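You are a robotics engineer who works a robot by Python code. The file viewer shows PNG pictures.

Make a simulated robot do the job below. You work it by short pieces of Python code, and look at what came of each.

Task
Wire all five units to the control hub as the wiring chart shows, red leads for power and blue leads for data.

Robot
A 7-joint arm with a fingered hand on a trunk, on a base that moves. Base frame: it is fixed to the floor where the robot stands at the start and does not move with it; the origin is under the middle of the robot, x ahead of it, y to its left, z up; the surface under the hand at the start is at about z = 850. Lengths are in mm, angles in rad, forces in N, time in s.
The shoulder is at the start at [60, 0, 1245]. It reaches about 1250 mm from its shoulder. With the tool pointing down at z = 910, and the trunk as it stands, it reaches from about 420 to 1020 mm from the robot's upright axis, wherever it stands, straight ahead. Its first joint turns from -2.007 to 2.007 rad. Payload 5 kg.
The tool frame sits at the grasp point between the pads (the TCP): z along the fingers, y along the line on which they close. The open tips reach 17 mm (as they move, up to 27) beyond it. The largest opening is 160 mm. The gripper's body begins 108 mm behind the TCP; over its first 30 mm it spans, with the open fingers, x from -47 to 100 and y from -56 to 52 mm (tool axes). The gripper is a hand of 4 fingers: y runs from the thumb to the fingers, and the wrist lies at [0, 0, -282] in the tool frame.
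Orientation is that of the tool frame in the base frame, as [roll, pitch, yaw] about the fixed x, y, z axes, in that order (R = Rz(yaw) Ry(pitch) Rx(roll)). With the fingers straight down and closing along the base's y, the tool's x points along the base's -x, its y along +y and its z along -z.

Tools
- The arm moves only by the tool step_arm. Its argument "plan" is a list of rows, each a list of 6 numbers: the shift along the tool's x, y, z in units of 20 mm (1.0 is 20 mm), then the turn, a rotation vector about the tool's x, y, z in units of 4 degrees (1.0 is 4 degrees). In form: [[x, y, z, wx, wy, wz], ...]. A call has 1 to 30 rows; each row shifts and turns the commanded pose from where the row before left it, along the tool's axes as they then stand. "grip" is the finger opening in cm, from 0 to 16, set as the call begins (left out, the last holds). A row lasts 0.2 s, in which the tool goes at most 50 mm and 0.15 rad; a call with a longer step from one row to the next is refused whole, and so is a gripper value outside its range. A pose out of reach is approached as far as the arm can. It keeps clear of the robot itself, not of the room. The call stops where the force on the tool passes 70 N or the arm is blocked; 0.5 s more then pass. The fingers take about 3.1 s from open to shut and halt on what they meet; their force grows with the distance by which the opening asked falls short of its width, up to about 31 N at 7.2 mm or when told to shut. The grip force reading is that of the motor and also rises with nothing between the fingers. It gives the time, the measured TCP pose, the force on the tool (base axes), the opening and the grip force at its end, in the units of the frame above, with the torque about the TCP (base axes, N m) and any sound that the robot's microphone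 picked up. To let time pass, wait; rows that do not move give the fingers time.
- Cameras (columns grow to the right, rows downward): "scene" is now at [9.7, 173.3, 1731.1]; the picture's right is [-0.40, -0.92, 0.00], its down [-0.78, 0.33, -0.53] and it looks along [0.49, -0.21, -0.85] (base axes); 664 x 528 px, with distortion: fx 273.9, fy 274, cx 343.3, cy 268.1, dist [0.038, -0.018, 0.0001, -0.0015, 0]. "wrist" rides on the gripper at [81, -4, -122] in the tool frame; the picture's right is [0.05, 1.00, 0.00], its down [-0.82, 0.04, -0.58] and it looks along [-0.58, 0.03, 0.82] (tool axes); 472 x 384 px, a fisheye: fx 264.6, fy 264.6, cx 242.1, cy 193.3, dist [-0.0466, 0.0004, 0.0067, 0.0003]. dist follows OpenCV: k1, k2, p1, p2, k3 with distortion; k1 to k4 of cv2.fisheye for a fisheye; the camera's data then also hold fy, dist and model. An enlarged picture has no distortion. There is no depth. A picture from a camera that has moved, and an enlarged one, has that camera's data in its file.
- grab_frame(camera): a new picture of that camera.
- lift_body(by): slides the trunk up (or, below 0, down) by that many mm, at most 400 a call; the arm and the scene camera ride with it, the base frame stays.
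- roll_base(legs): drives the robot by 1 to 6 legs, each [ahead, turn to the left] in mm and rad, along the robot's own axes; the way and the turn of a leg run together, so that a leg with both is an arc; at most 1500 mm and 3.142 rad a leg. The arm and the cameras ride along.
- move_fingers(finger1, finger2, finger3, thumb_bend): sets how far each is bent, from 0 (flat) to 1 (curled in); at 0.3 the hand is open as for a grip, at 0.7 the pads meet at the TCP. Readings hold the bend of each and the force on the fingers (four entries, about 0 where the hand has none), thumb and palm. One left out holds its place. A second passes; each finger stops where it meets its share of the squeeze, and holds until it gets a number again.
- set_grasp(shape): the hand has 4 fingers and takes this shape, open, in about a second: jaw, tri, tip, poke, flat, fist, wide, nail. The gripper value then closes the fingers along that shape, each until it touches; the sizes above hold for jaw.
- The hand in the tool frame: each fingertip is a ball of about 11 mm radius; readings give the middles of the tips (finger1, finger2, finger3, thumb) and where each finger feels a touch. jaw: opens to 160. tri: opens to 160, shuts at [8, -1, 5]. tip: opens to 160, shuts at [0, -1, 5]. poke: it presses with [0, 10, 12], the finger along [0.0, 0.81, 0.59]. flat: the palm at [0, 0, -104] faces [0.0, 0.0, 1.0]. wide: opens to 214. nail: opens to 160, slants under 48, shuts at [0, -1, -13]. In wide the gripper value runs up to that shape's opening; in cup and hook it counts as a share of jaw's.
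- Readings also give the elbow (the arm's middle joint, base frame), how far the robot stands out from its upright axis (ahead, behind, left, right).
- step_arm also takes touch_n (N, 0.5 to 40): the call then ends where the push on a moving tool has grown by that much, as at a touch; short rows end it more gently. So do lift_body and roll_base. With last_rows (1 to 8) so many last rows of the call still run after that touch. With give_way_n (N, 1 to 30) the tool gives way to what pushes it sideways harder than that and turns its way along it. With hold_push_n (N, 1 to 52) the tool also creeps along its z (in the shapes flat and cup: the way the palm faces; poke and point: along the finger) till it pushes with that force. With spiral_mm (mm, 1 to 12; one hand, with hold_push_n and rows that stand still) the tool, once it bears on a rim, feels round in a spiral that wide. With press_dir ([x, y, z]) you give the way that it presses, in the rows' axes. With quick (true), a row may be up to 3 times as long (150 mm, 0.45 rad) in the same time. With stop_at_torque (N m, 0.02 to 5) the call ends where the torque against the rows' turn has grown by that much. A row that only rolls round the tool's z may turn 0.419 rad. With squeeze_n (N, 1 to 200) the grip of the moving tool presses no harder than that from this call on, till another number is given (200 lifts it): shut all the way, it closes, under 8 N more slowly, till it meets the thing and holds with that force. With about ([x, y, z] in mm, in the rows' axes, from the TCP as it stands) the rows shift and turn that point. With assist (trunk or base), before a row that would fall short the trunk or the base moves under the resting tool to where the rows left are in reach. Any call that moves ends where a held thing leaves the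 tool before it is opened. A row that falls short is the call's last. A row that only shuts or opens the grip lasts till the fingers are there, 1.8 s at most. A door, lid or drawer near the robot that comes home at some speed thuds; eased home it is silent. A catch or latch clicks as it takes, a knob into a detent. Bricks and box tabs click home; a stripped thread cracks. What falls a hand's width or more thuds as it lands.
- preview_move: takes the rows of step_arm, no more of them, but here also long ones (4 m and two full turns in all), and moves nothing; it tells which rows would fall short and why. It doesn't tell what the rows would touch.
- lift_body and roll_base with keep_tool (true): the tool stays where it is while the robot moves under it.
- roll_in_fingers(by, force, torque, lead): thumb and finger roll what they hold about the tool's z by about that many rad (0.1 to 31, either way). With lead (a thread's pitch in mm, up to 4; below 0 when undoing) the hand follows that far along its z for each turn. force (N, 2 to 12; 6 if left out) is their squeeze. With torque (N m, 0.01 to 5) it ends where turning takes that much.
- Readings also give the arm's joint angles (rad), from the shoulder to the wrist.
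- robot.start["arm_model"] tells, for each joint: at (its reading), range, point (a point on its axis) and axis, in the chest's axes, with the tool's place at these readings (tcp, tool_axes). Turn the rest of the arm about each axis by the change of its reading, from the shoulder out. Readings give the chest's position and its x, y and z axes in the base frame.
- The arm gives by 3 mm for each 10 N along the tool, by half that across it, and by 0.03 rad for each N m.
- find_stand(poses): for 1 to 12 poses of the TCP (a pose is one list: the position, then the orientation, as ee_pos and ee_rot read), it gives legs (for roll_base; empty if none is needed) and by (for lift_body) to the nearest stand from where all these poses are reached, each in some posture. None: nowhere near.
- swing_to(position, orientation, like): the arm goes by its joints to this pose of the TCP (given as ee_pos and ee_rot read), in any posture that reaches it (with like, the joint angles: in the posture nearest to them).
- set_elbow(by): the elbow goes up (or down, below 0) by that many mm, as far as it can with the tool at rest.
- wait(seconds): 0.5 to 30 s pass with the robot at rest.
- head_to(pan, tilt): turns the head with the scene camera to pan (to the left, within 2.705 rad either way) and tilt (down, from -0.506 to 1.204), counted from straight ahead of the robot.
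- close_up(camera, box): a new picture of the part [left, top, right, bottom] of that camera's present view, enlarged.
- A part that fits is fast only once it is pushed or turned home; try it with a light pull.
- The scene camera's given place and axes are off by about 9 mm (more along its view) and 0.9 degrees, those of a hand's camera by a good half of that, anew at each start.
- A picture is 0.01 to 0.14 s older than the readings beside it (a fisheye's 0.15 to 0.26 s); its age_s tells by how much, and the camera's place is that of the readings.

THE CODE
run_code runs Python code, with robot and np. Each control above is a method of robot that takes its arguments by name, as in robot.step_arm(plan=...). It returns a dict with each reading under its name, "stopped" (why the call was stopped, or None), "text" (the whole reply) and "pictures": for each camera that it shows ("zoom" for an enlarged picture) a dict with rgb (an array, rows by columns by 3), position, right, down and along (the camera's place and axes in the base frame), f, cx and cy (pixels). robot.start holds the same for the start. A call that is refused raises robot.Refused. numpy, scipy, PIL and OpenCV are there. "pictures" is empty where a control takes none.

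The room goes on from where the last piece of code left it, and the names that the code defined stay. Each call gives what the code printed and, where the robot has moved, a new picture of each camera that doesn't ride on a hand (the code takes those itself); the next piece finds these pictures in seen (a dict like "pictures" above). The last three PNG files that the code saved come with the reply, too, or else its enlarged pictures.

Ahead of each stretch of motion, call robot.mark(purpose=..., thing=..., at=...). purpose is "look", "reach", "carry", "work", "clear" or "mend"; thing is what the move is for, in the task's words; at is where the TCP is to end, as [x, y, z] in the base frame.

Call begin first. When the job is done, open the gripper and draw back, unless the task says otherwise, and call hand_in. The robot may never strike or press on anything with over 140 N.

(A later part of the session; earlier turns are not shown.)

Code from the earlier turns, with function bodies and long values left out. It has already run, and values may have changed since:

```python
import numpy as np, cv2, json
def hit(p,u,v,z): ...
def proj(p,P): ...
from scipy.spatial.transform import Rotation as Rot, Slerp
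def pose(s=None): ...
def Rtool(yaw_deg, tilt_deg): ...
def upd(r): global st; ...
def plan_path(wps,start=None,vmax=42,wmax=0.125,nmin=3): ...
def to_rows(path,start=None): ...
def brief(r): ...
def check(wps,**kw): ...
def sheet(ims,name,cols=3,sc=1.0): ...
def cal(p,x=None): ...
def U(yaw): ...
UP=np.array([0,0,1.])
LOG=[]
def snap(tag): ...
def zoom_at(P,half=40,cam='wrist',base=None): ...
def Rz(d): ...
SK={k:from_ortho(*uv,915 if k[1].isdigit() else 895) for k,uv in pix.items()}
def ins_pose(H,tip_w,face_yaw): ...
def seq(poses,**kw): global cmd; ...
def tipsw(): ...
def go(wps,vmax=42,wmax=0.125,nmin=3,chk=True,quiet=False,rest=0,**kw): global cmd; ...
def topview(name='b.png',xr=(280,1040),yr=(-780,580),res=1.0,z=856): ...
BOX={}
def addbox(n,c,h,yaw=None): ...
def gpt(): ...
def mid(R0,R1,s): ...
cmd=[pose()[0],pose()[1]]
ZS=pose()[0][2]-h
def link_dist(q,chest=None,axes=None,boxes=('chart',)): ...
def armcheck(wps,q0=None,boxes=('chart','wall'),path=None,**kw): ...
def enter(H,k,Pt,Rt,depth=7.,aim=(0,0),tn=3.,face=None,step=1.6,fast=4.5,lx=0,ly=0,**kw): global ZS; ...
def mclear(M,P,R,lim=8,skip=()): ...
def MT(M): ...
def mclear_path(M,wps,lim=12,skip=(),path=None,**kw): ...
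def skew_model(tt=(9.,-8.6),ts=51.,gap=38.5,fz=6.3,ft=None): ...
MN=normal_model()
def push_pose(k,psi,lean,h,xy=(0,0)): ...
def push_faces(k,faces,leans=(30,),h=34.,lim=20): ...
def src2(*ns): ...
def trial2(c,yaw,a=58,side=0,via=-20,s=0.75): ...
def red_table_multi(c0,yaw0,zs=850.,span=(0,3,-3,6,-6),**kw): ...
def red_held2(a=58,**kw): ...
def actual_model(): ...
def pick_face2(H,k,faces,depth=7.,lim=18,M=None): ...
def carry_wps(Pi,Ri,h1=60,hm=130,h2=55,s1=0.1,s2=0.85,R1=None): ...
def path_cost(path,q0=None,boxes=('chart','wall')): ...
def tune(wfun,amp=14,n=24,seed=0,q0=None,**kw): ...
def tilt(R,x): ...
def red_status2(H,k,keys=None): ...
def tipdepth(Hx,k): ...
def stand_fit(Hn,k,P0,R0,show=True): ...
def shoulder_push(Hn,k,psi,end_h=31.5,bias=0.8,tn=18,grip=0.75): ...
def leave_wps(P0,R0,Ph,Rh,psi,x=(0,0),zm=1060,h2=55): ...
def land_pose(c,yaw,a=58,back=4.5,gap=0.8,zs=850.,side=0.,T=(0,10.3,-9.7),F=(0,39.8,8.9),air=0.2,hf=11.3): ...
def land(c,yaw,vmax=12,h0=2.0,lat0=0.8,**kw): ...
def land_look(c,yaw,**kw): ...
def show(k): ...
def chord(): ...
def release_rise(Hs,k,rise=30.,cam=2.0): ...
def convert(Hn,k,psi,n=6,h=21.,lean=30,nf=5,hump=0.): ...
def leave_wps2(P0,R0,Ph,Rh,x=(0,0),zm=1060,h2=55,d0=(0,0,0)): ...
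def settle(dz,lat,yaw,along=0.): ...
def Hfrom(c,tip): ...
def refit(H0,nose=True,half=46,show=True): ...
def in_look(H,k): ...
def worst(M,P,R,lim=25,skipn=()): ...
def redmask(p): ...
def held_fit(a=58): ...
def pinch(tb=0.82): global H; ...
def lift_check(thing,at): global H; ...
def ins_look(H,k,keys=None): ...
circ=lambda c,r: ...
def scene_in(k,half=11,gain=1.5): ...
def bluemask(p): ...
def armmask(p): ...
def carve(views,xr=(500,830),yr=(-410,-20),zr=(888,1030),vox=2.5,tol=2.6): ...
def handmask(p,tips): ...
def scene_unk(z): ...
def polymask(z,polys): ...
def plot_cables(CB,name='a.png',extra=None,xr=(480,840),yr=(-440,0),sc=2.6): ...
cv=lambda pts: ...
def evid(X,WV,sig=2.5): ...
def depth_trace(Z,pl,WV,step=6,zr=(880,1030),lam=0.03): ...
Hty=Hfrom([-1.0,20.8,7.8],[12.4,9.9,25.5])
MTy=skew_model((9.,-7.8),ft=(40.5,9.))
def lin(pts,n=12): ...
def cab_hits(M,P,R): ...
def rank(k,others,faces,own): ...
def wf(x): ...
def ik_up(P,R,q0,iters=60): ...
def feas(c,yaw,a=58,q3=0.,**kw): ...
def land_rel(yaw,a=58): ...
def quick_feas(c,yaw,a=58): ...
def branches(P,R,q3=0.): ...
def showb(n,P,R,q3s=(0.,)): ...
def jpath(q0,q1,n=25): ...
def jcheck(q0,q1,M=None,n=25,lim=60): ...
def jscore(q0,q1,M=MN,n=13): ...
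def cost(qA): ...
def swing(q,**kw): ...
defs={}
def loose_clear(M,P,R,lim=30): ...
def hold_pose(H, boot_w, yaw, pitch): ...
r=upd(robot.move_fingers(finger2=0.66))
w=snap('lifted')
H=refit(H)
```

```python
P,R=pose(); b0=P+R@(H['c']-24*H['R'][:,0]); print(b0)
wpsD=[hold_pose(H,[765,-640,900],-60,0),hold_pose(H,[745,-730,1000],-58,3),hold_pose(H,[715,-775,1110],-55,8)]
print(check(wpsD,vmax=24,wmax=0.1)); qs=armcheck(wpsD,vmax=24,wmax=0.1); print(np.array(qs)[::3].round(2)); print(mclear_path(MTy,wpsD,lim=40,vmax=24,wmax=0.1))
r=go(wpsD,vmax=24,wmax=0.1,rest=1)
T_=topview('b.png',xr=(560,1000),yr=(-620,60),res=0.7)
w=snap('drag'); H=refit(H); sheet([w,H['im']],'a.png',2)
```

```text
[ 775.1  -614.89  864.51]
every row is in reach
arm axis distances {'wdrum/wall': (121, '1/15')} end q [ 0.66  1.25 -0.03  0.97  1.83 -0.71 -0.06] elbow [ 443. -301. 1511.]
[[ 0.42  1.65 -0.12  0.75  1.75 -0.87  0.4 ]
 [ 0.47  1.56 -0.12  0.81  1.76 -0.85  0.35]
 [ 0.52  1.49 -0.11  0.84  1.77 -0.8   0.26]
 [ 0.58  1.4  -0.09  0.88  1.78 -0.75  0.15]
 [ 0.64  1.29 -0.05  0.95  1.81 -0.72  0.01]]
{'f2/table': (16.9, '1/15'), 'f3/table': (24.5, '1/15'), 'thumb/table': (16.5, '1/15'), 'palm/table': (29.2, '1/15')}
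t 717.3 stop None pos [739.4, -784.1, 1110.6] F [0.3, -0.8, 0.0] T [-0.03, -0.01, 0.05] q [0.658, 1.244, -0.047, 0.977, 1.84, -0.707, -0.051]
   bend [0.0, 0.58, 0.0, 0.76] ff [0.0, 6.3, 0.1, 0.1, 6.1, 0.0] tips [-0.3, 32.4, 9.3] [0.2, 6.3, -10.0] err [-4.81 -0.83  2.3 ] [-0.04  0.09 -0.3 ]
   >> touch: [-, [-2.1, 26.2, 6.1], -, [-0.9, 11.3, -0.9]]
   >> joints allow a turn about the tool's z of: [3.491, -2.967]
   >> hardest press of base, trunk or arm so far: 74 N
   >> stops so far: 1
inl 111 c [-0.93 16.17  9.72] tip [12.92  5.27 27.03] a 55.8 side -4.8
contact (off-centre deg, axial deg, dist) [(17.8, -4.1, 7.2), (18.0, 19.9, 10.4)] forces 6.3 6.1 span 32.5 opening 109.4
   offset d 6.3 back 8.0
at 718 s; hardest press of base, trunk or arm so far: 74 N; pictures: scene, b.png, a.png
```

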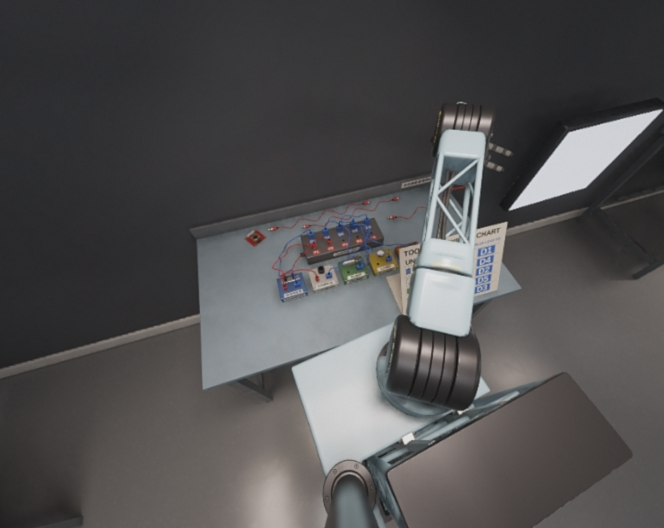

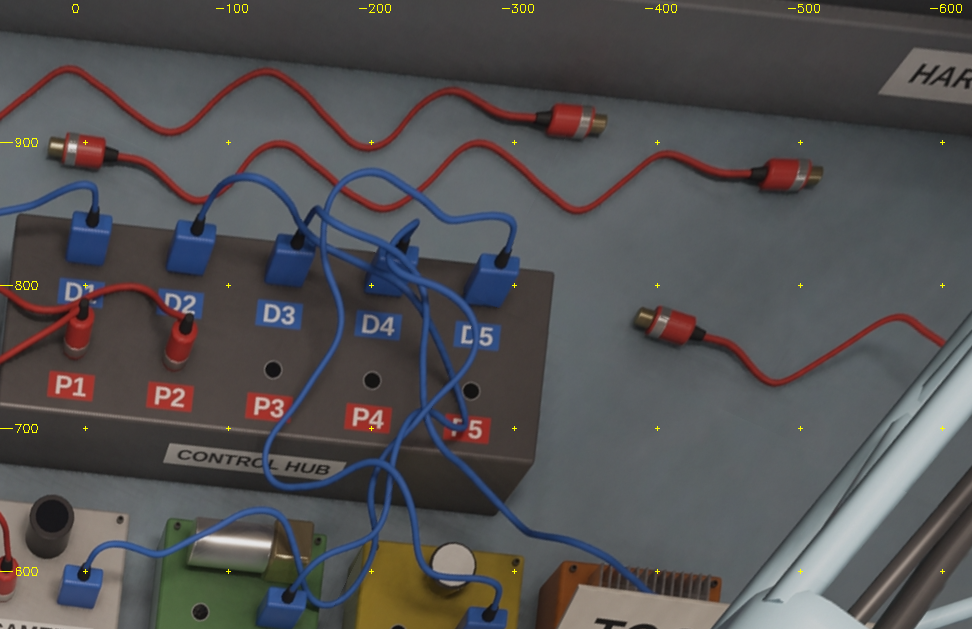

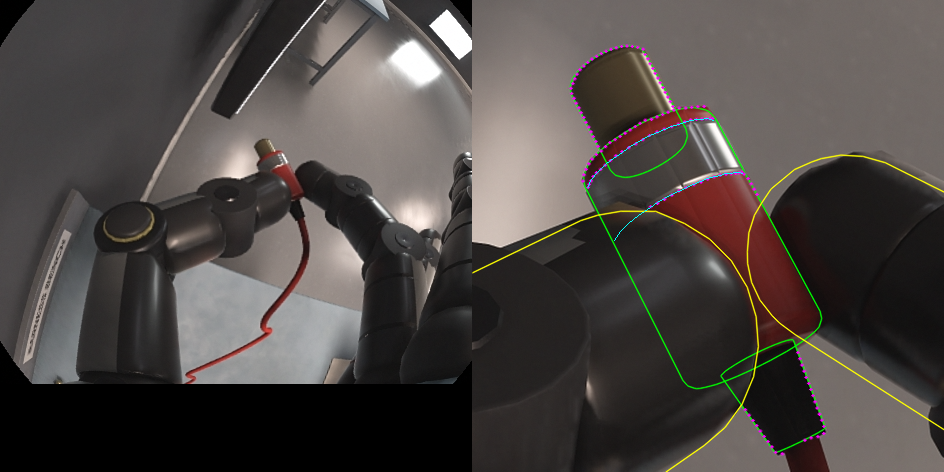

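```python
for yw in (55,65,75,85,95): print(yw,quick_feas((771,-410),yw))
pick_face2(H,'Hp',range(-35,-5,5),depth=5)
pick_face2(H,'Hp',(20,25,30,35),depth=5)
print(SK['Hp'],SK['Hd'],BOX['fins'])
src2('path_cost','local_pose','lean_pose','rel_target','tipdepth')
```

```text
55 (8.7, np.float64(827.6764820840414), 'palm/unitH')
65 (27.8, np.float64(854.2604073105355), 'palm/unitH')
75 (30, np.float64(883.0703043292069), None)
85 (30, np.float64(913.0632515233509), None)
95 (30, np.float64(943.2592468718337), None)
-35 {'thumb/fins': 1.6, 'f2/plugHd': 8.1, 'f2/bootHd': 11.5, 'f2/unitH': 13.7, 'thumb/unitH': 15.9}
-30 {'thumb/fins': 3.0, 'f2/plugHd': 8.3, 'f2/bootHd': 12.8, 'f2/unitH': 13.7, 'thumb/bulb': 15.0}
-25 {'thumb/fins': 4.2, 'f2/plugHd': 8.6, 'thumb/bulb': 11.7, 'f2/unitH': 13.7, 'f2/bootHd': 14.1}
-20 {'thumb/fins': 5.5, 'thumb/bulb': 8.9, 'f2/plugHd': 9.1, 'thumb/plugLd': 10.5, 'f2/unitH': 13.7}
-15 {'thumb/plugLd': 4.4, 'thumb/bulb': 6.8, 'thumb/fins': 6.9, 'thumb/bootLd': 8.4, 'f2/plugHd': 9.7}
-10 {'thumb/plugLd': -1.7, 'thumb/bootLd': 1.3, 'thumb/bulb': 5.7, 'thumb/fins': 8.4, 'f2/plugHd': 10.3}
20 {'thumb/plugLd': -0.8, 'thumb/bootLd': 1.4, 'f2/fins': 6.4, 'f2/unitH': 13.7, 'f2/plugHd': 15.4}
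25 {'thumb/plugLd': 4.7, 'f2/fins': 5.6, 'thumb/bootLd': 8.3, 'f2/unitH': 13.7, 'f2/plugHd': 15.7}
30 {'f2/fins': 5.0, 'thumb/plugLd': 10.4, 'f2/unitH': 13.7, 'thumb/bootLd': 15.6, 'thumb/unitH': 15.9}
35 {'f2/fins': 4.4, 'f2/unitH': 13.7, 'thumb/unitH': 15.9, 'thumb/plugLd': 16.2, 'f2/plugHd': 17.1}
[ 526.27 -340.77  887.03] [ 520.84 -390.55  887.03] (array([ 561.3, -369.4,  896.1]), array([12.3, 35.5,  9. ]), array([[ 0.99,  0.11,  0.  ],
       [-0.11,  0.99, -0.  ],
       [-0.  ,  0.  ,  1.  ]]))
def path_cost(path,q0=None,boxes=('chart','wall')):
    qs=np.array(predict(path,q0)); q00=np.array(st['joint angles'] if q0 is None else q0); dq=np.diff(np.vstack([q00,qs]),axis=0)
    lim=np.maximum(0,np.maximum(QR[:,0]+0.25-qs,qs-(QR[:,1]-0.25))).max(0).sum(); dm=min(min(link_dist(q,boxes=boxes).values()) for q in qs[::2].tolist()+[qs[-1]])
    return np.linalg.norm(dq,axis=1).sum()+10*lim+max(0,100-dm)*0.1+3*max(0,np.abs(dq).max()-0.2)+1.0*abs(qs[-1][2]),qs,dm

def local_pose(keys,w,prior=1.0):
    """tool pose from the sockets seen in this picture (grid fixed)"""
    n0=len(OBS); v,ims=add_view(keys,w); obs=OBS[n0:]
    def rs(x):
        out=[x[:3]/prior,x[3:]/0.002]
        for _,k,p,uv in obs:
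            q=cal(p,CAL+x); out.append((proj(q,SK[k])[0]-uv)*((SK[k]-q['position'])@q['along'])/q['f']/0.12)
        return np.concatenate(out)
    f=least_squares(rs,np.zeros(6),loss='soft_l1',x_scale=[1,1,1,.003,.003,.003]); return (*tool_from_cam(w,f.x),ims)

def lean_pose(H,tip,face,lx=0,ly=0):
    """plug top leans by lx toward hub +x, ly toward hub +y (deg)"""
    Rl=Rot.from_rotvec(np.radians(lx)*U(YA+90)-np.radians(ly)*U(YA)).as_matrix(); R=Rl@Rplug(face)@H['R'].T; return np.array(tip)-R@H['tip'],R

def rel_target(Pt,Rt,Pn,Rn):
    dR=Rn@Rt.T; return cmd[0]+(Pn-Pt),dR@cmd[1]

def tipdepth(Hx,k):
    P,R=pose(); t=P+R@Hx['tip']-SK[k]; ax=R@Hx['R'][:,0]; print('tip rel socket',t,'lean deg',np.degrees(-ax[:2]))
at 718 s; hardest press of base, trunk or arm so far: 74 N; pictures: none, as the robot has not moved
```

```python
FACE=30; Pi,Ri=ins_pose(H,SK['Hp']+12*UP,FACE); showb('in',Pi,Ri,q3s=(-0.3,0,0.3))
Mh=actual_model(); P0,R0=cmd
def wf(x): return [(P0+0.45*(Pi-P0)*[1,1,0]+[25,0,-25],tilt(mid(R0,Ri,0.55),x)),(Pi+UP*75+0.08*(P0-Pi)*[1,1,0],mid(R0,Ri,0.97)),(Pi,Ri)]
wps,qs=tune(wf,vmax=26,wmax=0.11)
print(np.array(qs)[::2].round(2)); print(mclear_path(Mh,wps,lim=25,vmax=26,wmax=0.11)); pth=plan_path(wps,vmax=26,wmax=0.11)
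print([(i,cab_hits(Mh,p,R_)) for i,(p,R_) in enumerate(pth) if cab_hits(Mh,p,R_)]); print(check(wps,vmax=26,wmax=0.11))
```

```text
in         [-0.03  1.14 -0.3   2.   -1.31  0.53  2.12] [ 1.83 -0.53 -1.02] 127 wdrum/chart
in         [ 0.25  1.11  0.    2.   -1.52  0.8   2.18] [ 1.62 -0.8  -0.96] 125 wdrum/chart
in         [ 0.52  1.14  0.3   2.   -1.67  1.06  2.18] [ 1.47 -1.06 -0.97] 125 wdrum/chart
cost 1.80 x [0. 0.] end q [ 0.3   1.11  0.06  2.    1.59 -0.85 -0.95] arm dist 124 plain cost 1.80
[[ 0.65  1.23 -0.04  1.01  1.83 -0.7  -0.08]
 [ 0.63  1.16 -0.05  1.16  1.79 -0.68 -0.18]
 [ 0.6   1.1  -0.04  1.3   1.75 -0.68 -0.31]
 [ 0.58  1.05 -0.03  1.42  1.73 -0.69 -0.46]
 [ 0.56  1.   -0.01  1.51  1.73 -0.71 -0.62]
 [ 0.54  0.97  0.01  1.61  1.72 -0.73 -0.75]
 [ 0.51  0.95  0.01  1.71  1.69 -0.75 -0.81]
 [ 0.47  0.94  0.02  1.8   1.67 -0.76 -0.87]
 [ 0.44  0.94  0.03  1.88  1.65 -0.79 -0.93]
 [ 0.4   0.95  0.04  1.95  1.64 -0.81 -1.  ]
 [ 0.36  0.98  0.06  2.    1.64 -0.84 -1.03]
 [ 0.32  1.05  0.06  2.01  1.61 -0.85 -0.99]
 [ 0.3   1.11  0.06  2.    1.59 -0.85 -0.95]]
{'f2/fins': (16.6, '25/25'), 'f2/plugHd': (18.7, '25/25'), 'thumb/bootLd': (18.5, '25/25'), 'f2/bootHd': (23.0, '24/25'), 'thumb/plugLd': (17.9, '25/25')}
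[(24, {'cam': 2})]
every row is in reach
at 718 s; hardest press of base, trunk or arm so far: 74 N; pictures: scene
```

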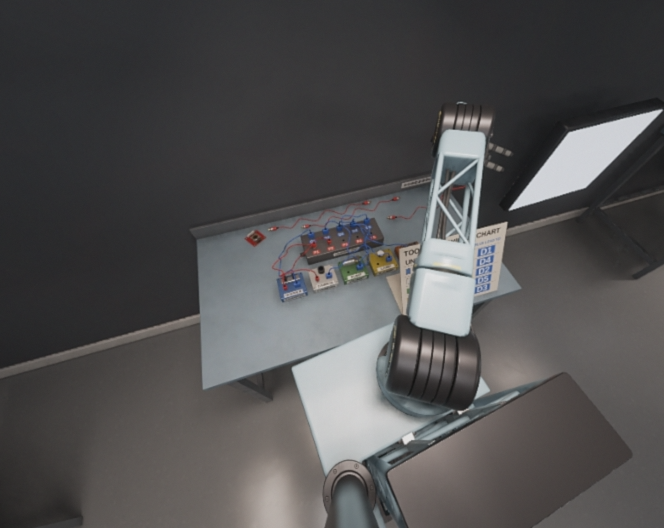

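```python
print({k:v for k,v in mclear_path(Mh,wps,lim=70,vmax=26,wmax=0.11).items() if 'chart' in k or 'gusset' in k})
r=go(wps,vmax=26,wmax=0.11,rest=2)
H,Pt,Rt=ins_look(H,'Hp')
```

```text
{'thumb/gussetL': (31.1, '24/25'), 'palm/chart': (64.3, '22/25'), 'palm/gussetL': (53.1, '24/25'), 'thumb/chartfoot': (67.8, '25/25'), 'f3/gussetL': (68.9, '25/25')}
t 723.1 stop None pos [516.8, -323.9, 923.9] F [0.11, 0.3, 0.32] T [0.0, -0.04, 0.0] q [0.3, 1.105, 0.054, 2.002, 1.593, -0.846, -0.955]
   bend [0.0, 0.58, 0.0, 0.76] ff [0.0, 6.4, 0.1, 0.0, 6.2, 0.0] tips [-0.3, 32.4, 9.3] [0.2, 6.3, -10.0] err [-1.47 -0.22  1.02] [-0.08  0.1  -0.18]
   >> touch: [-, [-2.2, 26.3, 6.4], -, [-0.9, 11.3, -0.6]]
   >> joints allow a turn about the tool's z of: [4.712, -1.92]
   >> hardest press of base, trunk or arm so far: 74 N
   >> stops so far: 1
inl 84 c [-0.44 16.05  9.02] tip [13.45  5.44 26.47] a 55.7 side -4.1
contact (off-centre deg, axial deg, dist) [(19.9, -4.1, 7.0), (18.4, 21.2, 10.7)] forces 6.4 6.2 span 32.5 opening 109.2
   offset d 5.7 back 7.8
Hp [-2.32  0.46  0.  ] 0.29 60 2.5 True
TIP-SOCKET (hub axes) [-2.1   0.49 13.91] axis deg [ 0.15 -0.66] face 29.9 true-read [-0.99  0.5   0.75]
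at 723 s; hardest press of base, trunk or arm so far: 74 N; pictures: scene, a.png
```

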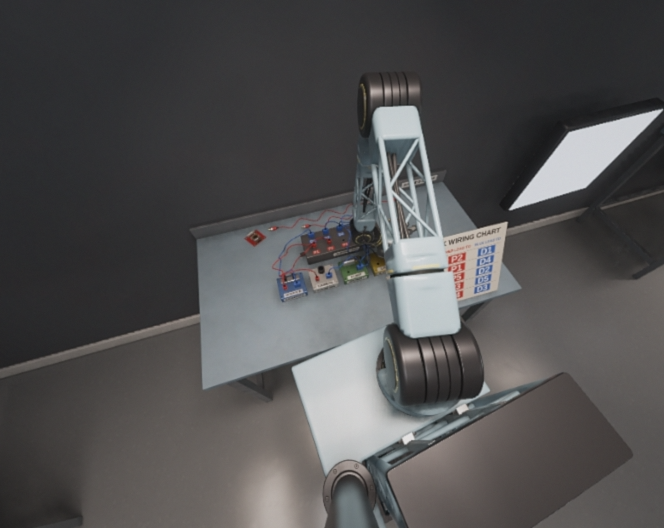

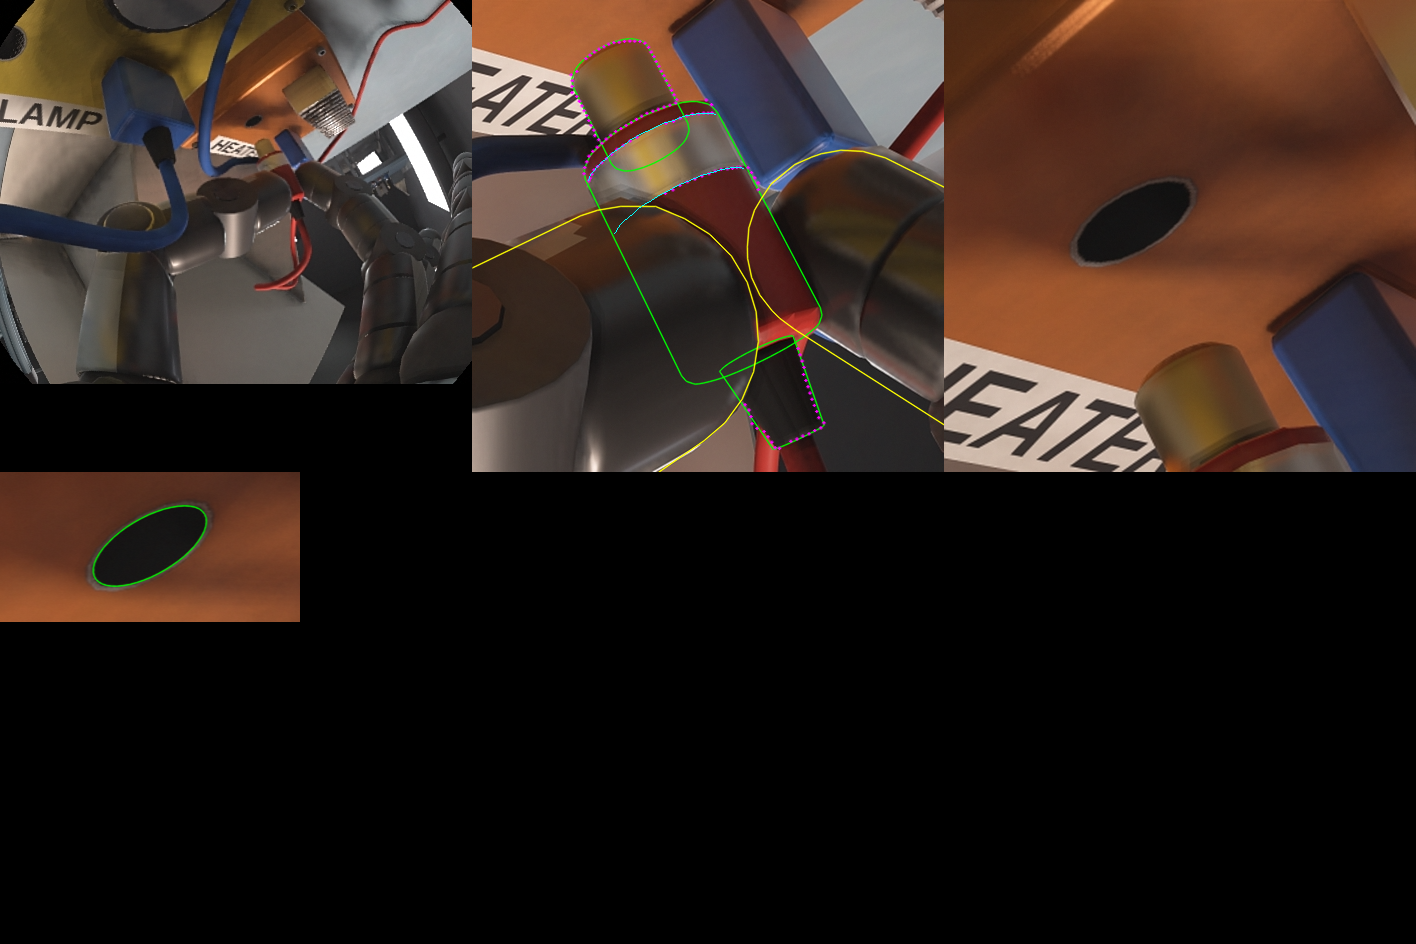

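```python
robot.mark(purpose='work',thing='red plug into the heater power socket',at=[float(v) for v in ins_pose(H,SK['Hp']-5*UP,FACE)[0]])
r=enter(H,'Hp',Pt,Rt,depth=5,aim=(0.1,0.1),tn=2.2,face=FACE,step=1.1)
Hs=in_look(H,'Hp')
```

```text
t 725.7 stop stopped in row 10: the force on the tool changed by as much as was asked; the commanded pose now lies on the row's line, as far along as the tool got pos [519.3, -325.2, 906.7] F [0.5, -0.4, 0.0] T [-0.02, 0.01, -0.03] q [0.304, 1.136, 0.054, 1.976, 1.583, -0.836, -0.946]
   bend [0.0, 0.58, 0.0, 0.76] ff [0.1, 6.3, 0.1, 0.0, 6.0, 0.1] tips [0.2, 33.9, 8.9] [0.4, 6.9, -11.1] err [0. 0. 0.] [-0.35 -0.04 -0.19]
   >> touch: [-, [-1.3, 27.8, 6.2], -, [-1.9, 11.8, 0.0]]
   >> joints allow a turn about the tool's z of: [4.712, -1.92]
   >> hardest press of base, trunk or arm so far: 74 N
   >> stops so far: 1
   >> stopped in row 10: the force on the tool changed by as much as was asked; the commanded pose now lies on the row's line, as far along as the tool got
depth about 3.5
inl 63 c [-0.48 16.35  8.05] tip [12.67  5.42 25.88] a 57.8 side -4.3
contact (off-centre deg, axial deg, dist) [(17.7, -0.4, 6.8), (24.4, 22.0, 12.3)] forces 6.3 6.0 span 33.6 opening 108.4
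   offset d 5.9 back 8.0
tip rel socket [ 1.1  -0.81 -3.27] lean deg [1.51 1.07]
at 726 s; hardest press of base, trunk or arm so far: 74 N; pictures: scene, a.png
```

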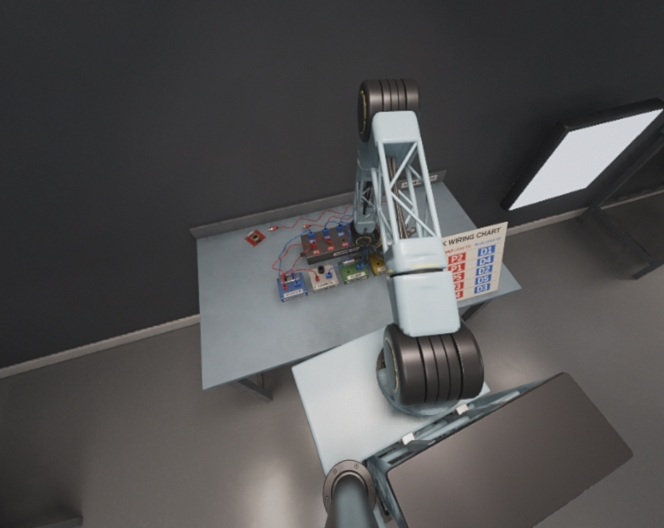

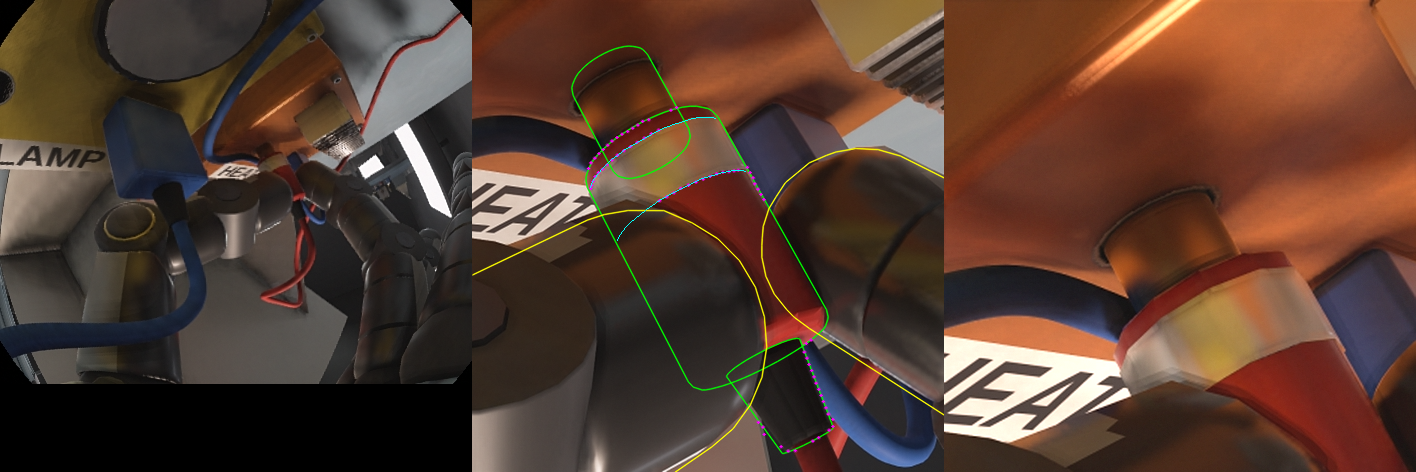

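```python
p0,R0=cmd[0].copy(),cmd[1]; r=seq([(p0-UP*1.1*i,R0) for i in range(1,5)],touch_n=4.8)
print('depth about %.1f'%(ZS-r['ee_pos'][2])); Hs=in_look(Hs,'Hp')
```

```text
t 727.0 stop None pos [519.0, -325.4, 903.9] F [0.6, -0.4, 3.0] T [-0.06, -0.03, 0.01] q [0.302, 1.143, 0.054, 1.969, 1.587, -0.838, -0.953]
   bend [0.0, 0.57, 0.0, 0.77] ff [0.0, 6.3, 0.0, 0.1, 5.4, 0.0] tips [0.2, 33.9, 8.9] [0.4, 6.9, -11.1] err [-0.3 -0.2  1.6] [-0.18  0.24 -0.26]
   >> touch: [-, [-2.6, 27.5, 6.0], -, [-1.8, 11.9, 0.0]]
   >> joints allow a turn about the tool's z of: [4.712, -1.92]
   >> hardest press of base, trunk or arm so far: 74 N
   >> stops so far: 1
depth about 6.3
inl 64 c [-1.43 17.53  8.35] tip [11.53  6.44 26.21] a 58.2 side -4.7
contact (off-centre deg, axial deg, dist) [(25.0, -5.2, 7.6), (23.6, 22.0, 12.4)] forces 6.3 5.4 span 33.6 opening 108.2
   offset d 6.3 back 7.2
tip rel socket [ 0.43 -2.23 -5.31] lean deg [2.37 0.86]
at 727 s; hardest press of base, trunk or arm so far: 74 N; pictures: scene, a.png
```

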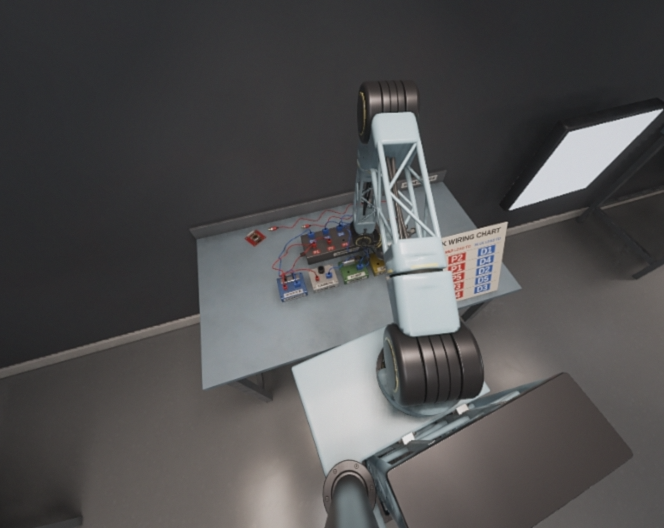

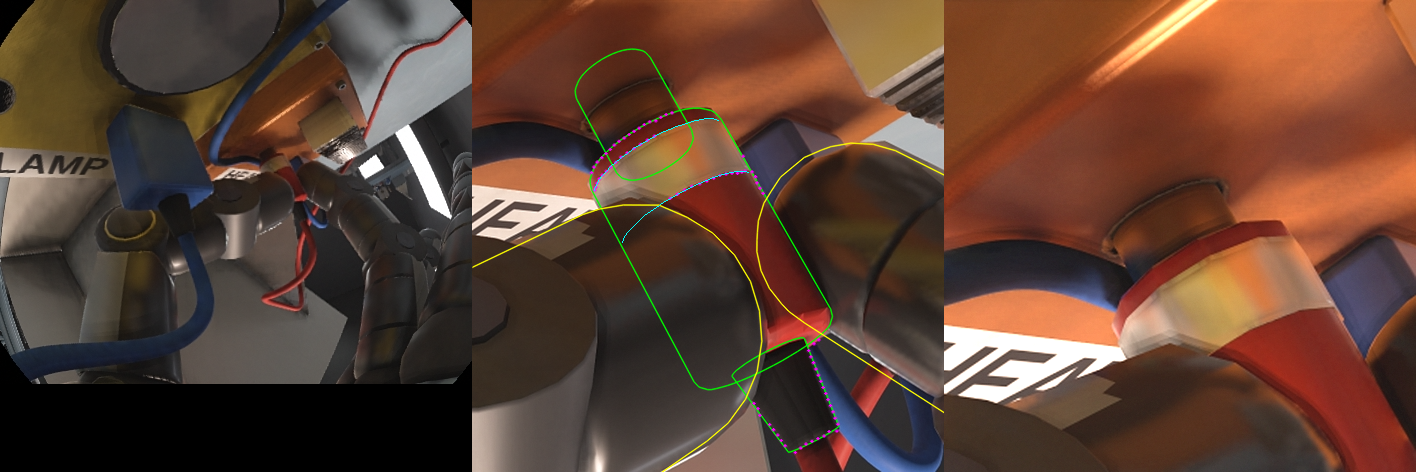

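```python
P,R=pose()
for ft in ((40,9.2),(44,9),(48,8.5)):
    Mo=skew_model(tt=(7,-10),ft=ft); print(ft,dict(sorted(mclear(MT(Mo),P,R,lim=12).items(),key=lambda x:x[1])))
push_faces('Hp',(10,20,30,40))
```

```text
(40, 9.2) {'f2/fins': 1.6, 'thumb/plugLd': 9.9}
(44, 9) {'f2/fins': 1.9, 'thumb/plugLd': 9.9}
(48, 8.5) {'f2/fins': 0.2, 'thumb/plugLd': 9.9}
30 10 {'f2/plugHd': 10.6, 'f2/bootHd': 13.6, 'f2/fins': 16.1, 'thumb/unitH': 17.4}
30 20 {'f2/plugHd': 12.8, 'f2/fins': 14.2, 'thumb/unitH': 17.4, 'f2/bootHd': 18.1}
30 30 {'f2/fins': 12.6, 'f2/plugHd': 15.1, 'thumb/unitH': 17.4, 'f2/unitH': 19.2}
30 40 {'f2/fins': 11.4, 'f2/plugHd': 17.3, 'thumb/unitH': 17.4, 'f2/unitH': 19.2}
at 727 s; hardest press of base, trunk or arm so far: 74 N; pictures: none, as the robot has not moved
```

```python
robot.mark(purpose='work',thing='red plug in the heater power socket: change grip to press it home',at=[float(v) for v in push_pose('Hp',30,30,31.)[0]])
P0s,R0s=release_rise(Hs,'Hp'); Hn=stand_fit(Hs,'Hp',P0s,R0s)
```

```text
t 728.2 stop None pos [517.1, -326.2, 902.4] F [-0.03, 0.19, 0.79] T [-0.02, 0.02, 0.03] q [0.304, 1.145, 0.054, 1.97, 1.587, -0.836, -0.953]
   bend [0.0, 0.51, 0.0, 0.77] ff [0.1, 0.0, 0.0, 0.0, 0.5, 0.0] tips [0.3, 47.5, 9.9] [0.4, 6.9, -11.1] err [-2.2 -1.   0.1] [-0.12  0.34 -0.27]
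   >> touch: [-, -, -, [-1.2, 15.5, -1.6]]
   >> hardest press of base, trunk or arm so far: 74 N
   >> stops so far: 1
t 729.4 stop None pos [520.0, -321.9, 933.3] F [0.4, 0.4, -0.1] T [0.01, 0.01, 0.01] q [0.305, 1.082, 0.063, 2.007, 1.613, -0.843, -0.984]
   bend [0.0, 0.51, 0.0, 0.77] ff [0.1, 0.0, 0.0, 0.1, 0.0, 0.0] tips [1.0, 48.3, 7.1] [0.4, 6.9, -11.1] err [ 0.08 -0.25  1.  ] [-0.08  0.16 -0.29]
   >> joints allow a turn about the tool's z of: [4.014, -1.92]
   >> hardest press of base, trunk or arm so far: 74 N
   >> stops so far: 1
score -454 mouth [ 1.6 -2.1] top [ 2.7 -3.8 33. ] top if on socket [ 3.2 -2.6 33.4] tips mid [13.1  2.6 59.6] lean [ 1.9 -2.9]
at 730 s; hardest press of base, trunk or arm so far: 74 N; pictures: scene, a.png
```

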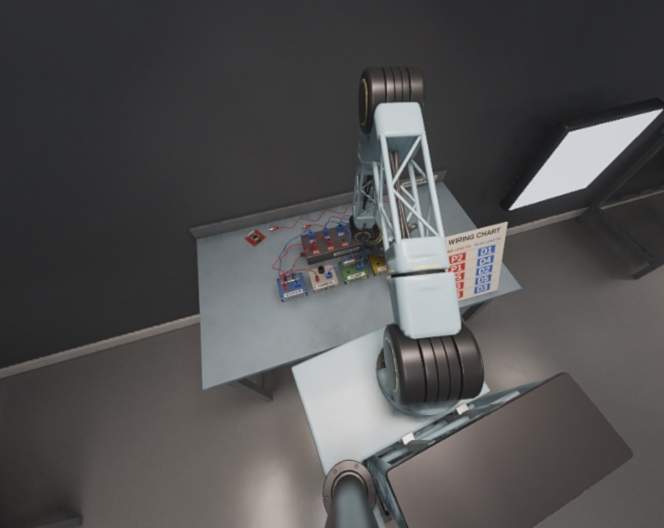

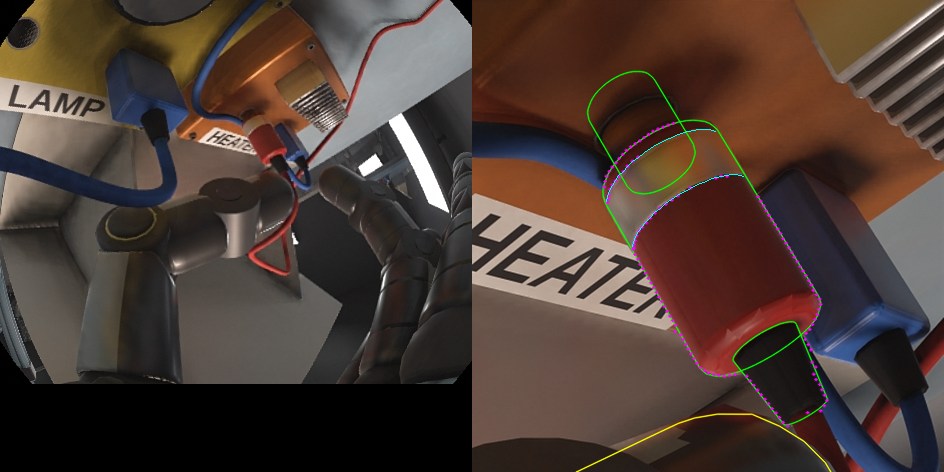

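```python
PSI=30; poses=convert(Hn,'Hp',PSI,h=21)
print(mclear_path(MN,None,path=poses,lim=15)); qs=armcheck(None,path=poses); print([cab_hits(MN,*p) for p in poses])
print(robot.preview_move(plan=to_rows(poses))['text'].split('\n')[0])
r=seq(poses+[poses[-1]]*2,grip=2.0); Hn=stand_fit(Hn,'Hp',Hn['P'],Hn['Rw'])
```

```text
6 rows, turn per row 0.09
{}
arm axis distances {} end q [ 0.68  1.08  0.33  1.74  2.19 -0.95 -1.76] elbow [ 426. -281. 1591.]
[{}, {}, {}, {}, {}, {}]
every row is in reach
t 731.6 stop None pos [531.8, -344.3, 944.9] F [0.08, 0.15, 0.15] T [-0.02, 0.02, 0.01] q [0.682, 1.082, 0.328, 1.745, 2.185, -0.949, -1.758]
   bend [0.02, 0.65, 0.03, 0.65] ff [0.0, 0.0, 0.0, 0.0, 0.0, 0.1] tips [0.0, 20.7, 5.5] [0.6, -21.7, 4.0] err [-0.52 -0.14  0.11] [-0.25  0.08  0.07]
   >> joints allow a turn about the tool's z of: [5.236, -1.396]
   >> hardest press of base, trunk or arm so far: 74 N
   >> stops so far: 1
score -424 mouth [ 0.3 -2.3] top [ 1.  -3.5 31.5] top if on socket [ 2.  -2.9 32.3] tips mid [ 3.9 -5.  53.6] lean [ 1.3 -2.2]
at 732 s; hardest press of base, trunk or arm so far: 74 N; pictures: scene, a.png
```

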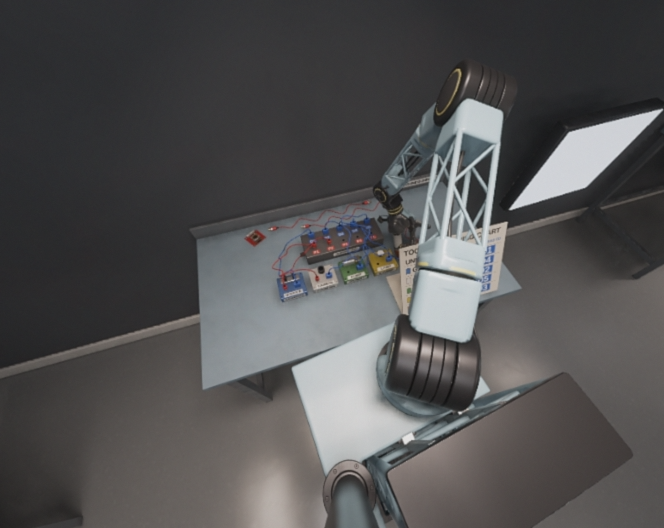

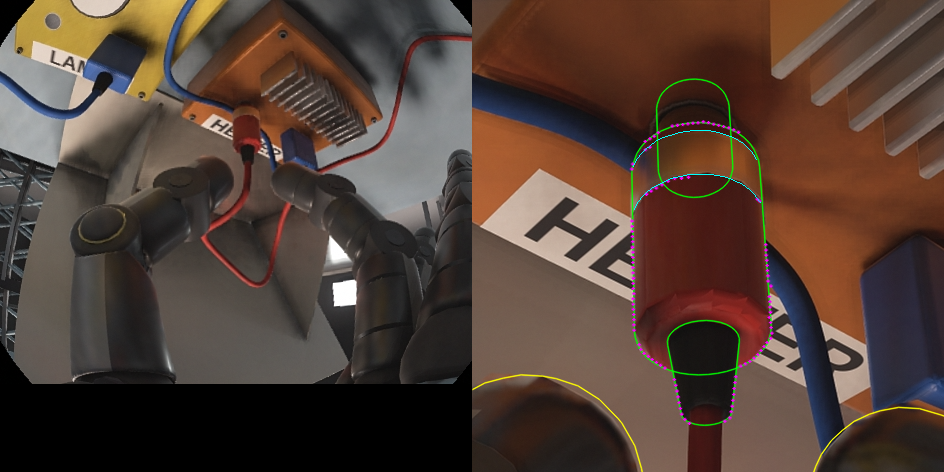

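```python
print([(i,l['tag']) for i,l in enumerate(LOG)][-8:])
ims=[]
for i in (-5,-2,-1):
    w_=cal(LOG[i]['w']); u,v=proj(w_,SK['Hp']+[0,0,10])[0]; im=np.asarray(w_['rgb']).astype(np.uint8); x0=int(u-90); y0=max(0,int(v-90))
    o=cv2.resize(im[y0:y0+180,x0:x0+180],None,fx=3,fy=3,interpolation=cv2.INTER_CUBIC); ims.append(np.clip(o*1.3,0,255)); print(i,x0,y0,w_['position'].round()-SK['Hp'].round())
sheet(ims,'a.png',3)
z=zoom_at(SK['Hp']+8*UP,75,base=cal(LOG[-1]['w'])); sheet([np.clip(np.asarray(z['rgb'])*1.4,0,255)],'b.png',1,sc=1.6)
```

```text
[(262, 'lifted'), (263, 'lifted'), (264, 'drag'), (265, 'ins Hp'), (266, 'in Hp'), (267, 'in Hp'), (268, 'x'), (269, 'x')]
-5 174 42 [ 58. 130.  70.]
-2 165 36 [ 62. 131.  80.]
-1 154 25 [104.  66. 120.]
at 732 s; hardest press of base, trunk or arm so far: 74 N; pictures: a.png, b.png
```

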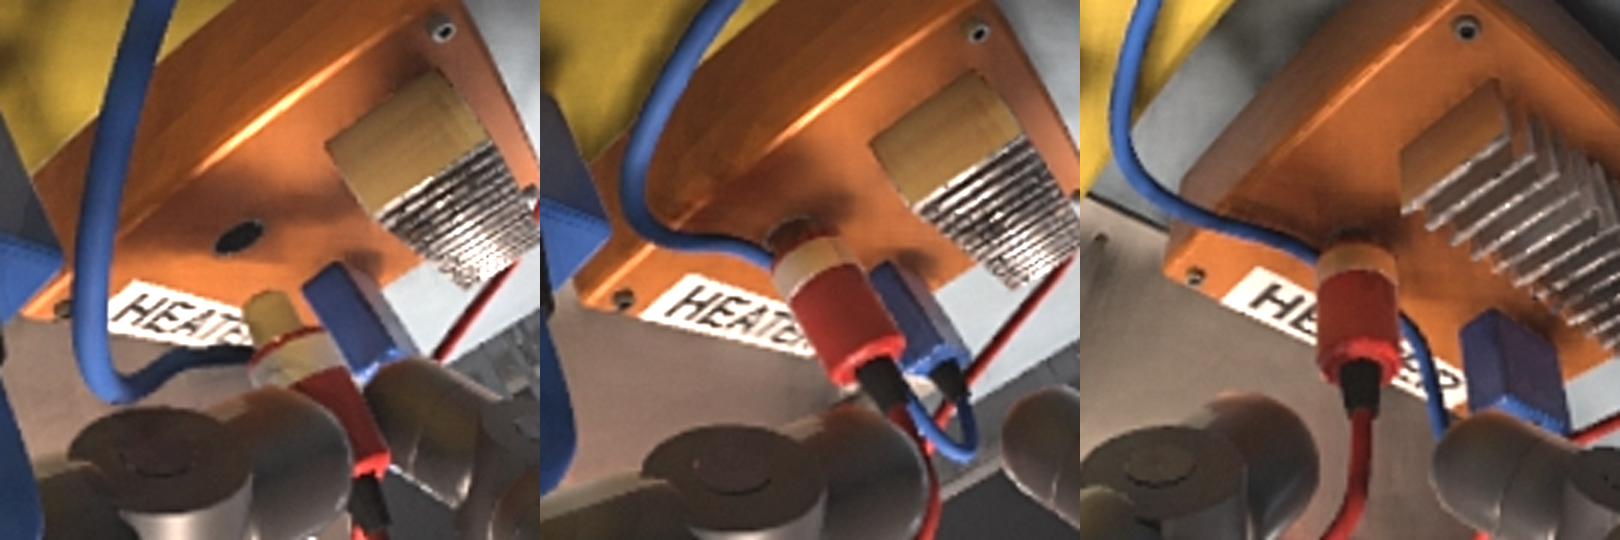

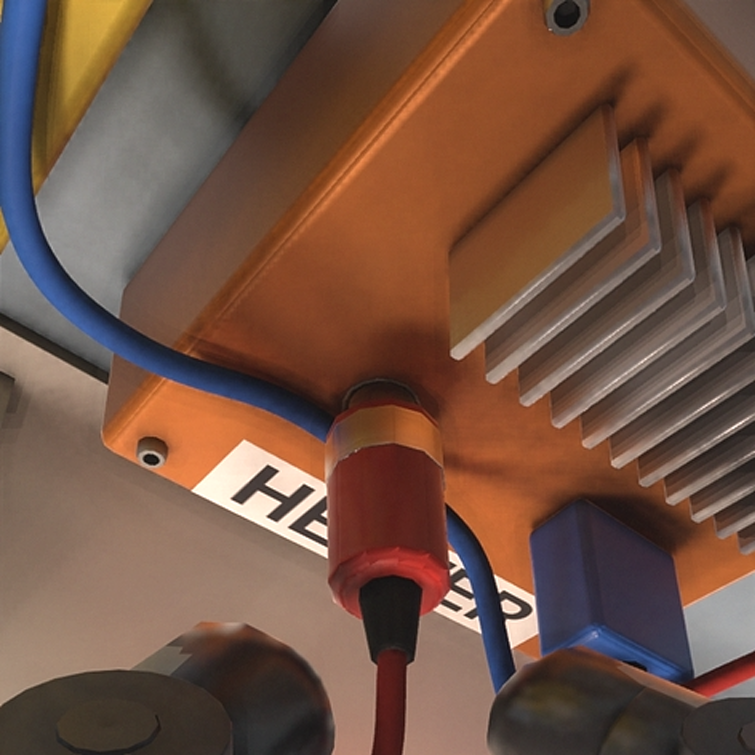

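```python
wa,wb=cal(LOG[-2]['w']),cal(LOG[-1]['w'])
# centre line picked in the 3x crops
A_=np.array([(690,50),(645,130),(632,185),(648,225),(690,241),(730,245),(765,258)],float); A_=(A_-[540,0]+0.5)/3-0.5+[165,36]
A2=np.array([(908,395),(922,425),(945,450),(965,450)],float); A2=(A2-[540,0]+0.5)/3-0.5+[165,36]
zc=cal(z); B_=np.array([(20,180),(40,265),(95,325),(160,360),(230,383),(285,405),(322,428),(455,525),(478,565),(490,625),(500,675)],float)/1.6
def dense(A,n=40): return np.concatenate([A[i]+(A[i+1]-A[i])*np.linspace(0,1,n)[:,None] for i in range(len(A)-1)])
AD=np.vstack([dense(A_),dense(A2)])
for b in B_:
    hs=np.arange(0,60,0.25); X=np.array([hit(zc,b[0],b[1],887+h) for h in hs]); uv=proj(wa,X); d=np.linalg.norm(uv[:,None]-AD[None],axis=2).min(1); i=d.argmin()
    x0=hit(zc,b[0],b[1],889)-SK['Hp']
    print((b*1.6).round(),'h %.1f'%hs[i],'res %.1f'%d[i],(X[i]-SK['Hp'])[:2].round(1),'r %.1f'%np.linalg.norm((X[i]-SK['Hp'])[:2]),'| if on the top',x0[:2].round(1))
print('socket centre seen at',proj(zc,SK['Hp'])*1.6,'hole front rim seen ~(378,380) ->',(hit(zc,378/1.6,380/1.6,887)-SK['Hp']).round(1))
```

```text
[ 20. 180.] h 6.5 res 0.3 [10.5 55.3] r 56.3 | if on the top [ 6.8 54.9]
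[ 40. 265.] h 10.5 res 0.1 [ 4.1 50.4] r 50.6 | if on the top [-3.7 49.2]
[ 95. 325.] h 28.2 res 0.7 [16.  45.7] r 48.4 | if on the top [-9.1 39.8]
[160. 360.] h 23.2 res 2.4 [10.5 36.5] r 38.0 | if on the top [-9.9 30. ]
[230. 383.] h 16.0 res 1.0 [ 5.  25.3] r 25.8 | if on the top [-8.3 19.8]
[285. 405.] h 9.5 res 0.7 [-0.6 14.5] r 14.6 | if on the top [-7.7 11.1]
[322. 428.] h 4.8 res 2.3 [-6.1  5.5] r 8.2 | if on the top [-8.7  4.1]
[455. 525.] h 0.0 res 19.6 [-18.1 -28.3] r 33.6 | if on the top [-16.1 -26.7]
[478. 565.] h 31.2 res 18.5 [  8.5 -11.5] r 14.3 | if on the top [-22.9 -37. ]
[490. 625.] h 33.5 res 7.5 [  0.5 -19.9] r 19.9 | if on the top [-37.1 -51.1]
[500. 675.] h 36.5 res 0.2 [ -5.8 -26.7] r 27.3 | if on the top [-51. -65.]
socket centre seen at [[376.02 393.77]] hole front rim seen ~(378,380) -> [ 2.4  1.2 -0. ]
at 732 s; hardest press of base, trunk or arm so far: 74 N; pictures: none, as the robot has not moved
```

```python
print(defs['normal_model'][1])
def open_model(g):
    h=g*5+11; ts=np.interp(h,[12,22,52,92],[45,41,26,0]); return skew_model(tt=(-h-1,4.),ts=ts,ft=(h,6.))
def thumb_pose(M,Tw,psi,lean,roll):
    R=Rot.from_rotvec(np.radians(roll)*U(psi)).as_matrix()@Rtool(psi,-lean); return np.array(Tw,float)-R@M['T'],R
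B0=dict(BOX); addbox('plugHp',SK['Hp']+[1,-1.5,19.5],[7.6,7.6,14]); addbox('bootHp',SK['Hp']+[2,-3,42],[3.7,3.7,9])
for g in (7,9):
  Mo=open_model(g)
  for psi in (30,45):
    for roll in (-8,-14):
        o=[]
        for T_ in ([27,31,16],[10,32,16],[-9,34,16]):
            P_,R_=thumb_pose(Mo,SK['Hp']+T_,psi,30,roll); o.append(dict(sorted(mclear(MT(Mo),P_,R_,lim=14).items(),key=lambda x:x[1])[:3]))
        print(g,psi,roll,'finger',(P_+R_@Mo['F']-SK['Hp']).round(),o,cab_hits(Mo,P_,R_))
```

```text
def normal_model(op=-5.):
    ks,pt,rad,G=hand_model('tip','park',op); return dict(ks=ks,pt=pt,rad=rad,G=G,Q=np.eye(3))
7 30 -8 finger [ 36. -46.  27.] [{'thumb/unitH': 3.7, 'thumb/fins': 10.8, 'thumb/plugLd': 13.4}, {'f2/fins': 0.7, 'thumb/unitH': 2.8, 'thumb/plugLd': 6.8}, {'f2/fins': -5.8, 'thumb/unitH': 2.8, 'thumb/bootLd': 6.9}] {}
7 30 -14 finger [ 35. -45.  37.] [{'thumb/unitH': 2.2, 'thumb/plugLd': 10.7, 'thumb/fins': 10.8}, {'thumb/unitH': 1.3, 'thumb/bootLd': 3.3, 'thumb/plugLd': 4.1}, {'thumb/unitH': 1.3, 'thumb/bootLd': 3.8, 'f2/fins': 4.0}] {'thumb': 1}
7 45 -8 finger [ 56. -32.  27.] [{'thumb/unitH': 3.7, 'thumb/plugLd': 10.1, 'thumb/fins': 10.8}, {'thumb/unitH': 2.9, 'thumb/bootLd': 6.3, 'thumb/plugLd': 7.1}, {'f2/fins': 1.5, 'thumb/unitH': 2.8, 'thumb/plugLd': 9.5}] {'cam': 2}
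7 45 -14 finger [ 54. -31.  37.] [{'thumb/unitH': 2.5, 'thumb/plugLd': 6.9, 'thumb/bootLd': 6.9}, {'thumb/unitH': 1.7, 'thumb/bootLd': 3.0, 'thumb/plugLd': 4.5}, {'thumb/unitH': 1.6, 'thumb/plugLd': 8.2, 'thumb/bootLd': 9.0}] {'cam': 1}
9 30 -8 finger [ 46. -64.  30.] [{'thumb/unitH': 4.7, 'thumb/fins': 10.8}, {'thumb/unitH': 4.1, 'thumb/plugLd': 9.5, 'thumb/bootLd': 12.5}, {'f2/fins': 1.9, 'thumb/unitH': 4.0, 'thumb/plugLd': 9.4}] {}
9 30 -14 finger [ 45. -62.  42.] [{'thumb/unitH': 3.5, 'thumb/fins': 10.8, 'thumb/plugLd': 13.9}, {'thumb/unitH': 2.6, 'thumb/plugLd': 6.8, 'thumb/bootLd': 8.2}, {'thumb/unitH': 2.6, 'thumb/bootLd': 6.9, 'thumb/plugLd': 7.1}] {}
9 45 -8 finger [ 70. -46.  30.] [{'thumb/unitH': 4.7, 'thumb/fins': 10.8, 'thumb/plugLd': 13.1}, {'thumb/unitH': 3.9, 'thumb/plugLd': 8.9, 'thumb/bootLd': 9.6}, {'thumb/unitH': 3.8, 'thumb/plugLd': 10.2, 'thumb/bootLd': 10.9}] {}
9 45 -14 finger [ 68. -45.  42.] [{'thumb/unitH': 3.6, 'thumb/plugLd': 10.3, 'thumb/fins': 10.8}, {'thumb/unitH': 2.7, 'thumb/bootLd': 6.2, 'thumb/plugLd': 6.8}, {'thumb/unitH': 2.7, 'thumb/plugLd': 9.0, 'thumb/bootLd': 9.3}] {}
at 732 s; hardest press of base, trunk or arm so far: 74 N; pictures: none, as the robot has not moved
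```

```python
Mo=open_model(9); Pre=(cmd[0].copy(),cmd[1].copy()); off=pose()[0]-cmd[0]
tp=lambda T_:(lambda PR:(PR[0]-off,PR[1]))(thumb_pose(Mo,SK['Hp']+T_,30,30,-11))
p1=plan_path([tp([28,30,46]),tp([27,30,34])],vmax=14,wmax=0.05); print(len(p1))
p2=[tp(T_) for T_ in ([27,30,29],[27,30,24],[26,30,20],[22,30.5,18],[17,31,18],[12,31,18],[7,31,18],[2,31.5,18],[-3,32,18.5],[-8,32.5,19],[-11,33,20])]
print(mclear_path(Mo,None,path=p1+p2,lim=10)); qs=armcheck(None,path=p1+p2); print(robot.preview_move(plan=to_rows(p1+p2))['text'].split('\n')[0])
robot.mark(purpose='mend',thing='blue cable caught under the red plug at the heater',at=[float(v) for v in p2[-1][0]])
r=seq(p1,grip=9.0); print(tipsw()[[1,3]]-SK['Hp'])
r=seq(p2,touch_n=3.5); print(tipsw()[[1,3]]-SK['Hp'])
w=snap('swept'); z=zoom_at(SK['Hp']+12*UP,70,base=cal(w)); sheet([w,np.clip(np.asarray(z['rgb'])*1.4,0,255)],'a.png',2,sc=1.4)
```

```text
7
{'thumb/unitH': (2.2, '15/18'), 'thumb/plugLd': (9.9, '14/18'), 'f2/fins': (7.6, '18/18')}
arm axis distances {} end q [ 0.57  1.1   0.22  1.77  2.03 -0.84 -1.5 ] elbow [ 456. -243. 1584.]
every row is in reach
t 733.4 stop None pos [581.6, -358.7, 934.5] F [0.6, -0.3, -0.2] T [0.0, 0.03, -0.01] q [0.576, 1.108, 0.262, 1.686, 2.08, -0.915, -1.569]
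   bend [0.02, 0.48, 0.03, 0.48] ff [0.0, 0.0, 0.0, 0.0, 0.1, 0.0] tips [0.0, 55.1, 5.7] [0.3, -56.8, 4.1] err [-1.56 -1.18 -0.69] [-0.01  0.18  0.03]
   >> joints allow a turn about the tool's z of: [5.061, -1.571]
   >> hardest press of base, trunk or arm so far: 74 N
   >> stops so far: 1
[[ 80.42 -67.    53.08]
 [ 26.19  28.83  33.08]]
t 736.0 stop None pos [543.0, -354.9, 920.5] F [0.0, 0.7, 0.4] T [0.02, -0.01, -0.03] q [0.571, 1.096, 0.22, 1.778, 2.037, -0.838, -1.501]
   bend [0.02, 0.48, 0.03, 0.48] ff [0.0, 0.1, 0.1, 0.0, 0.0, 0.0] tips [0.0, 55.1, 5.7] [0.3, -56.8, 4.1] err [-2.16 -0.38 -0.69] [-0.01  0.18  0.03]
   >> joints allow a turn about the tool's z of: [5.061, -1.571]
   >> hardest press of base, trunk or arm so far: 74 N
   >> stops so far: 1
[[ 41.82 -63.2   39.08]
 [-12.41  32.63  19.08]]
at 736 s; hardest press of base, trunk or arm so far: 74 N; pictures: scene, a.png
```

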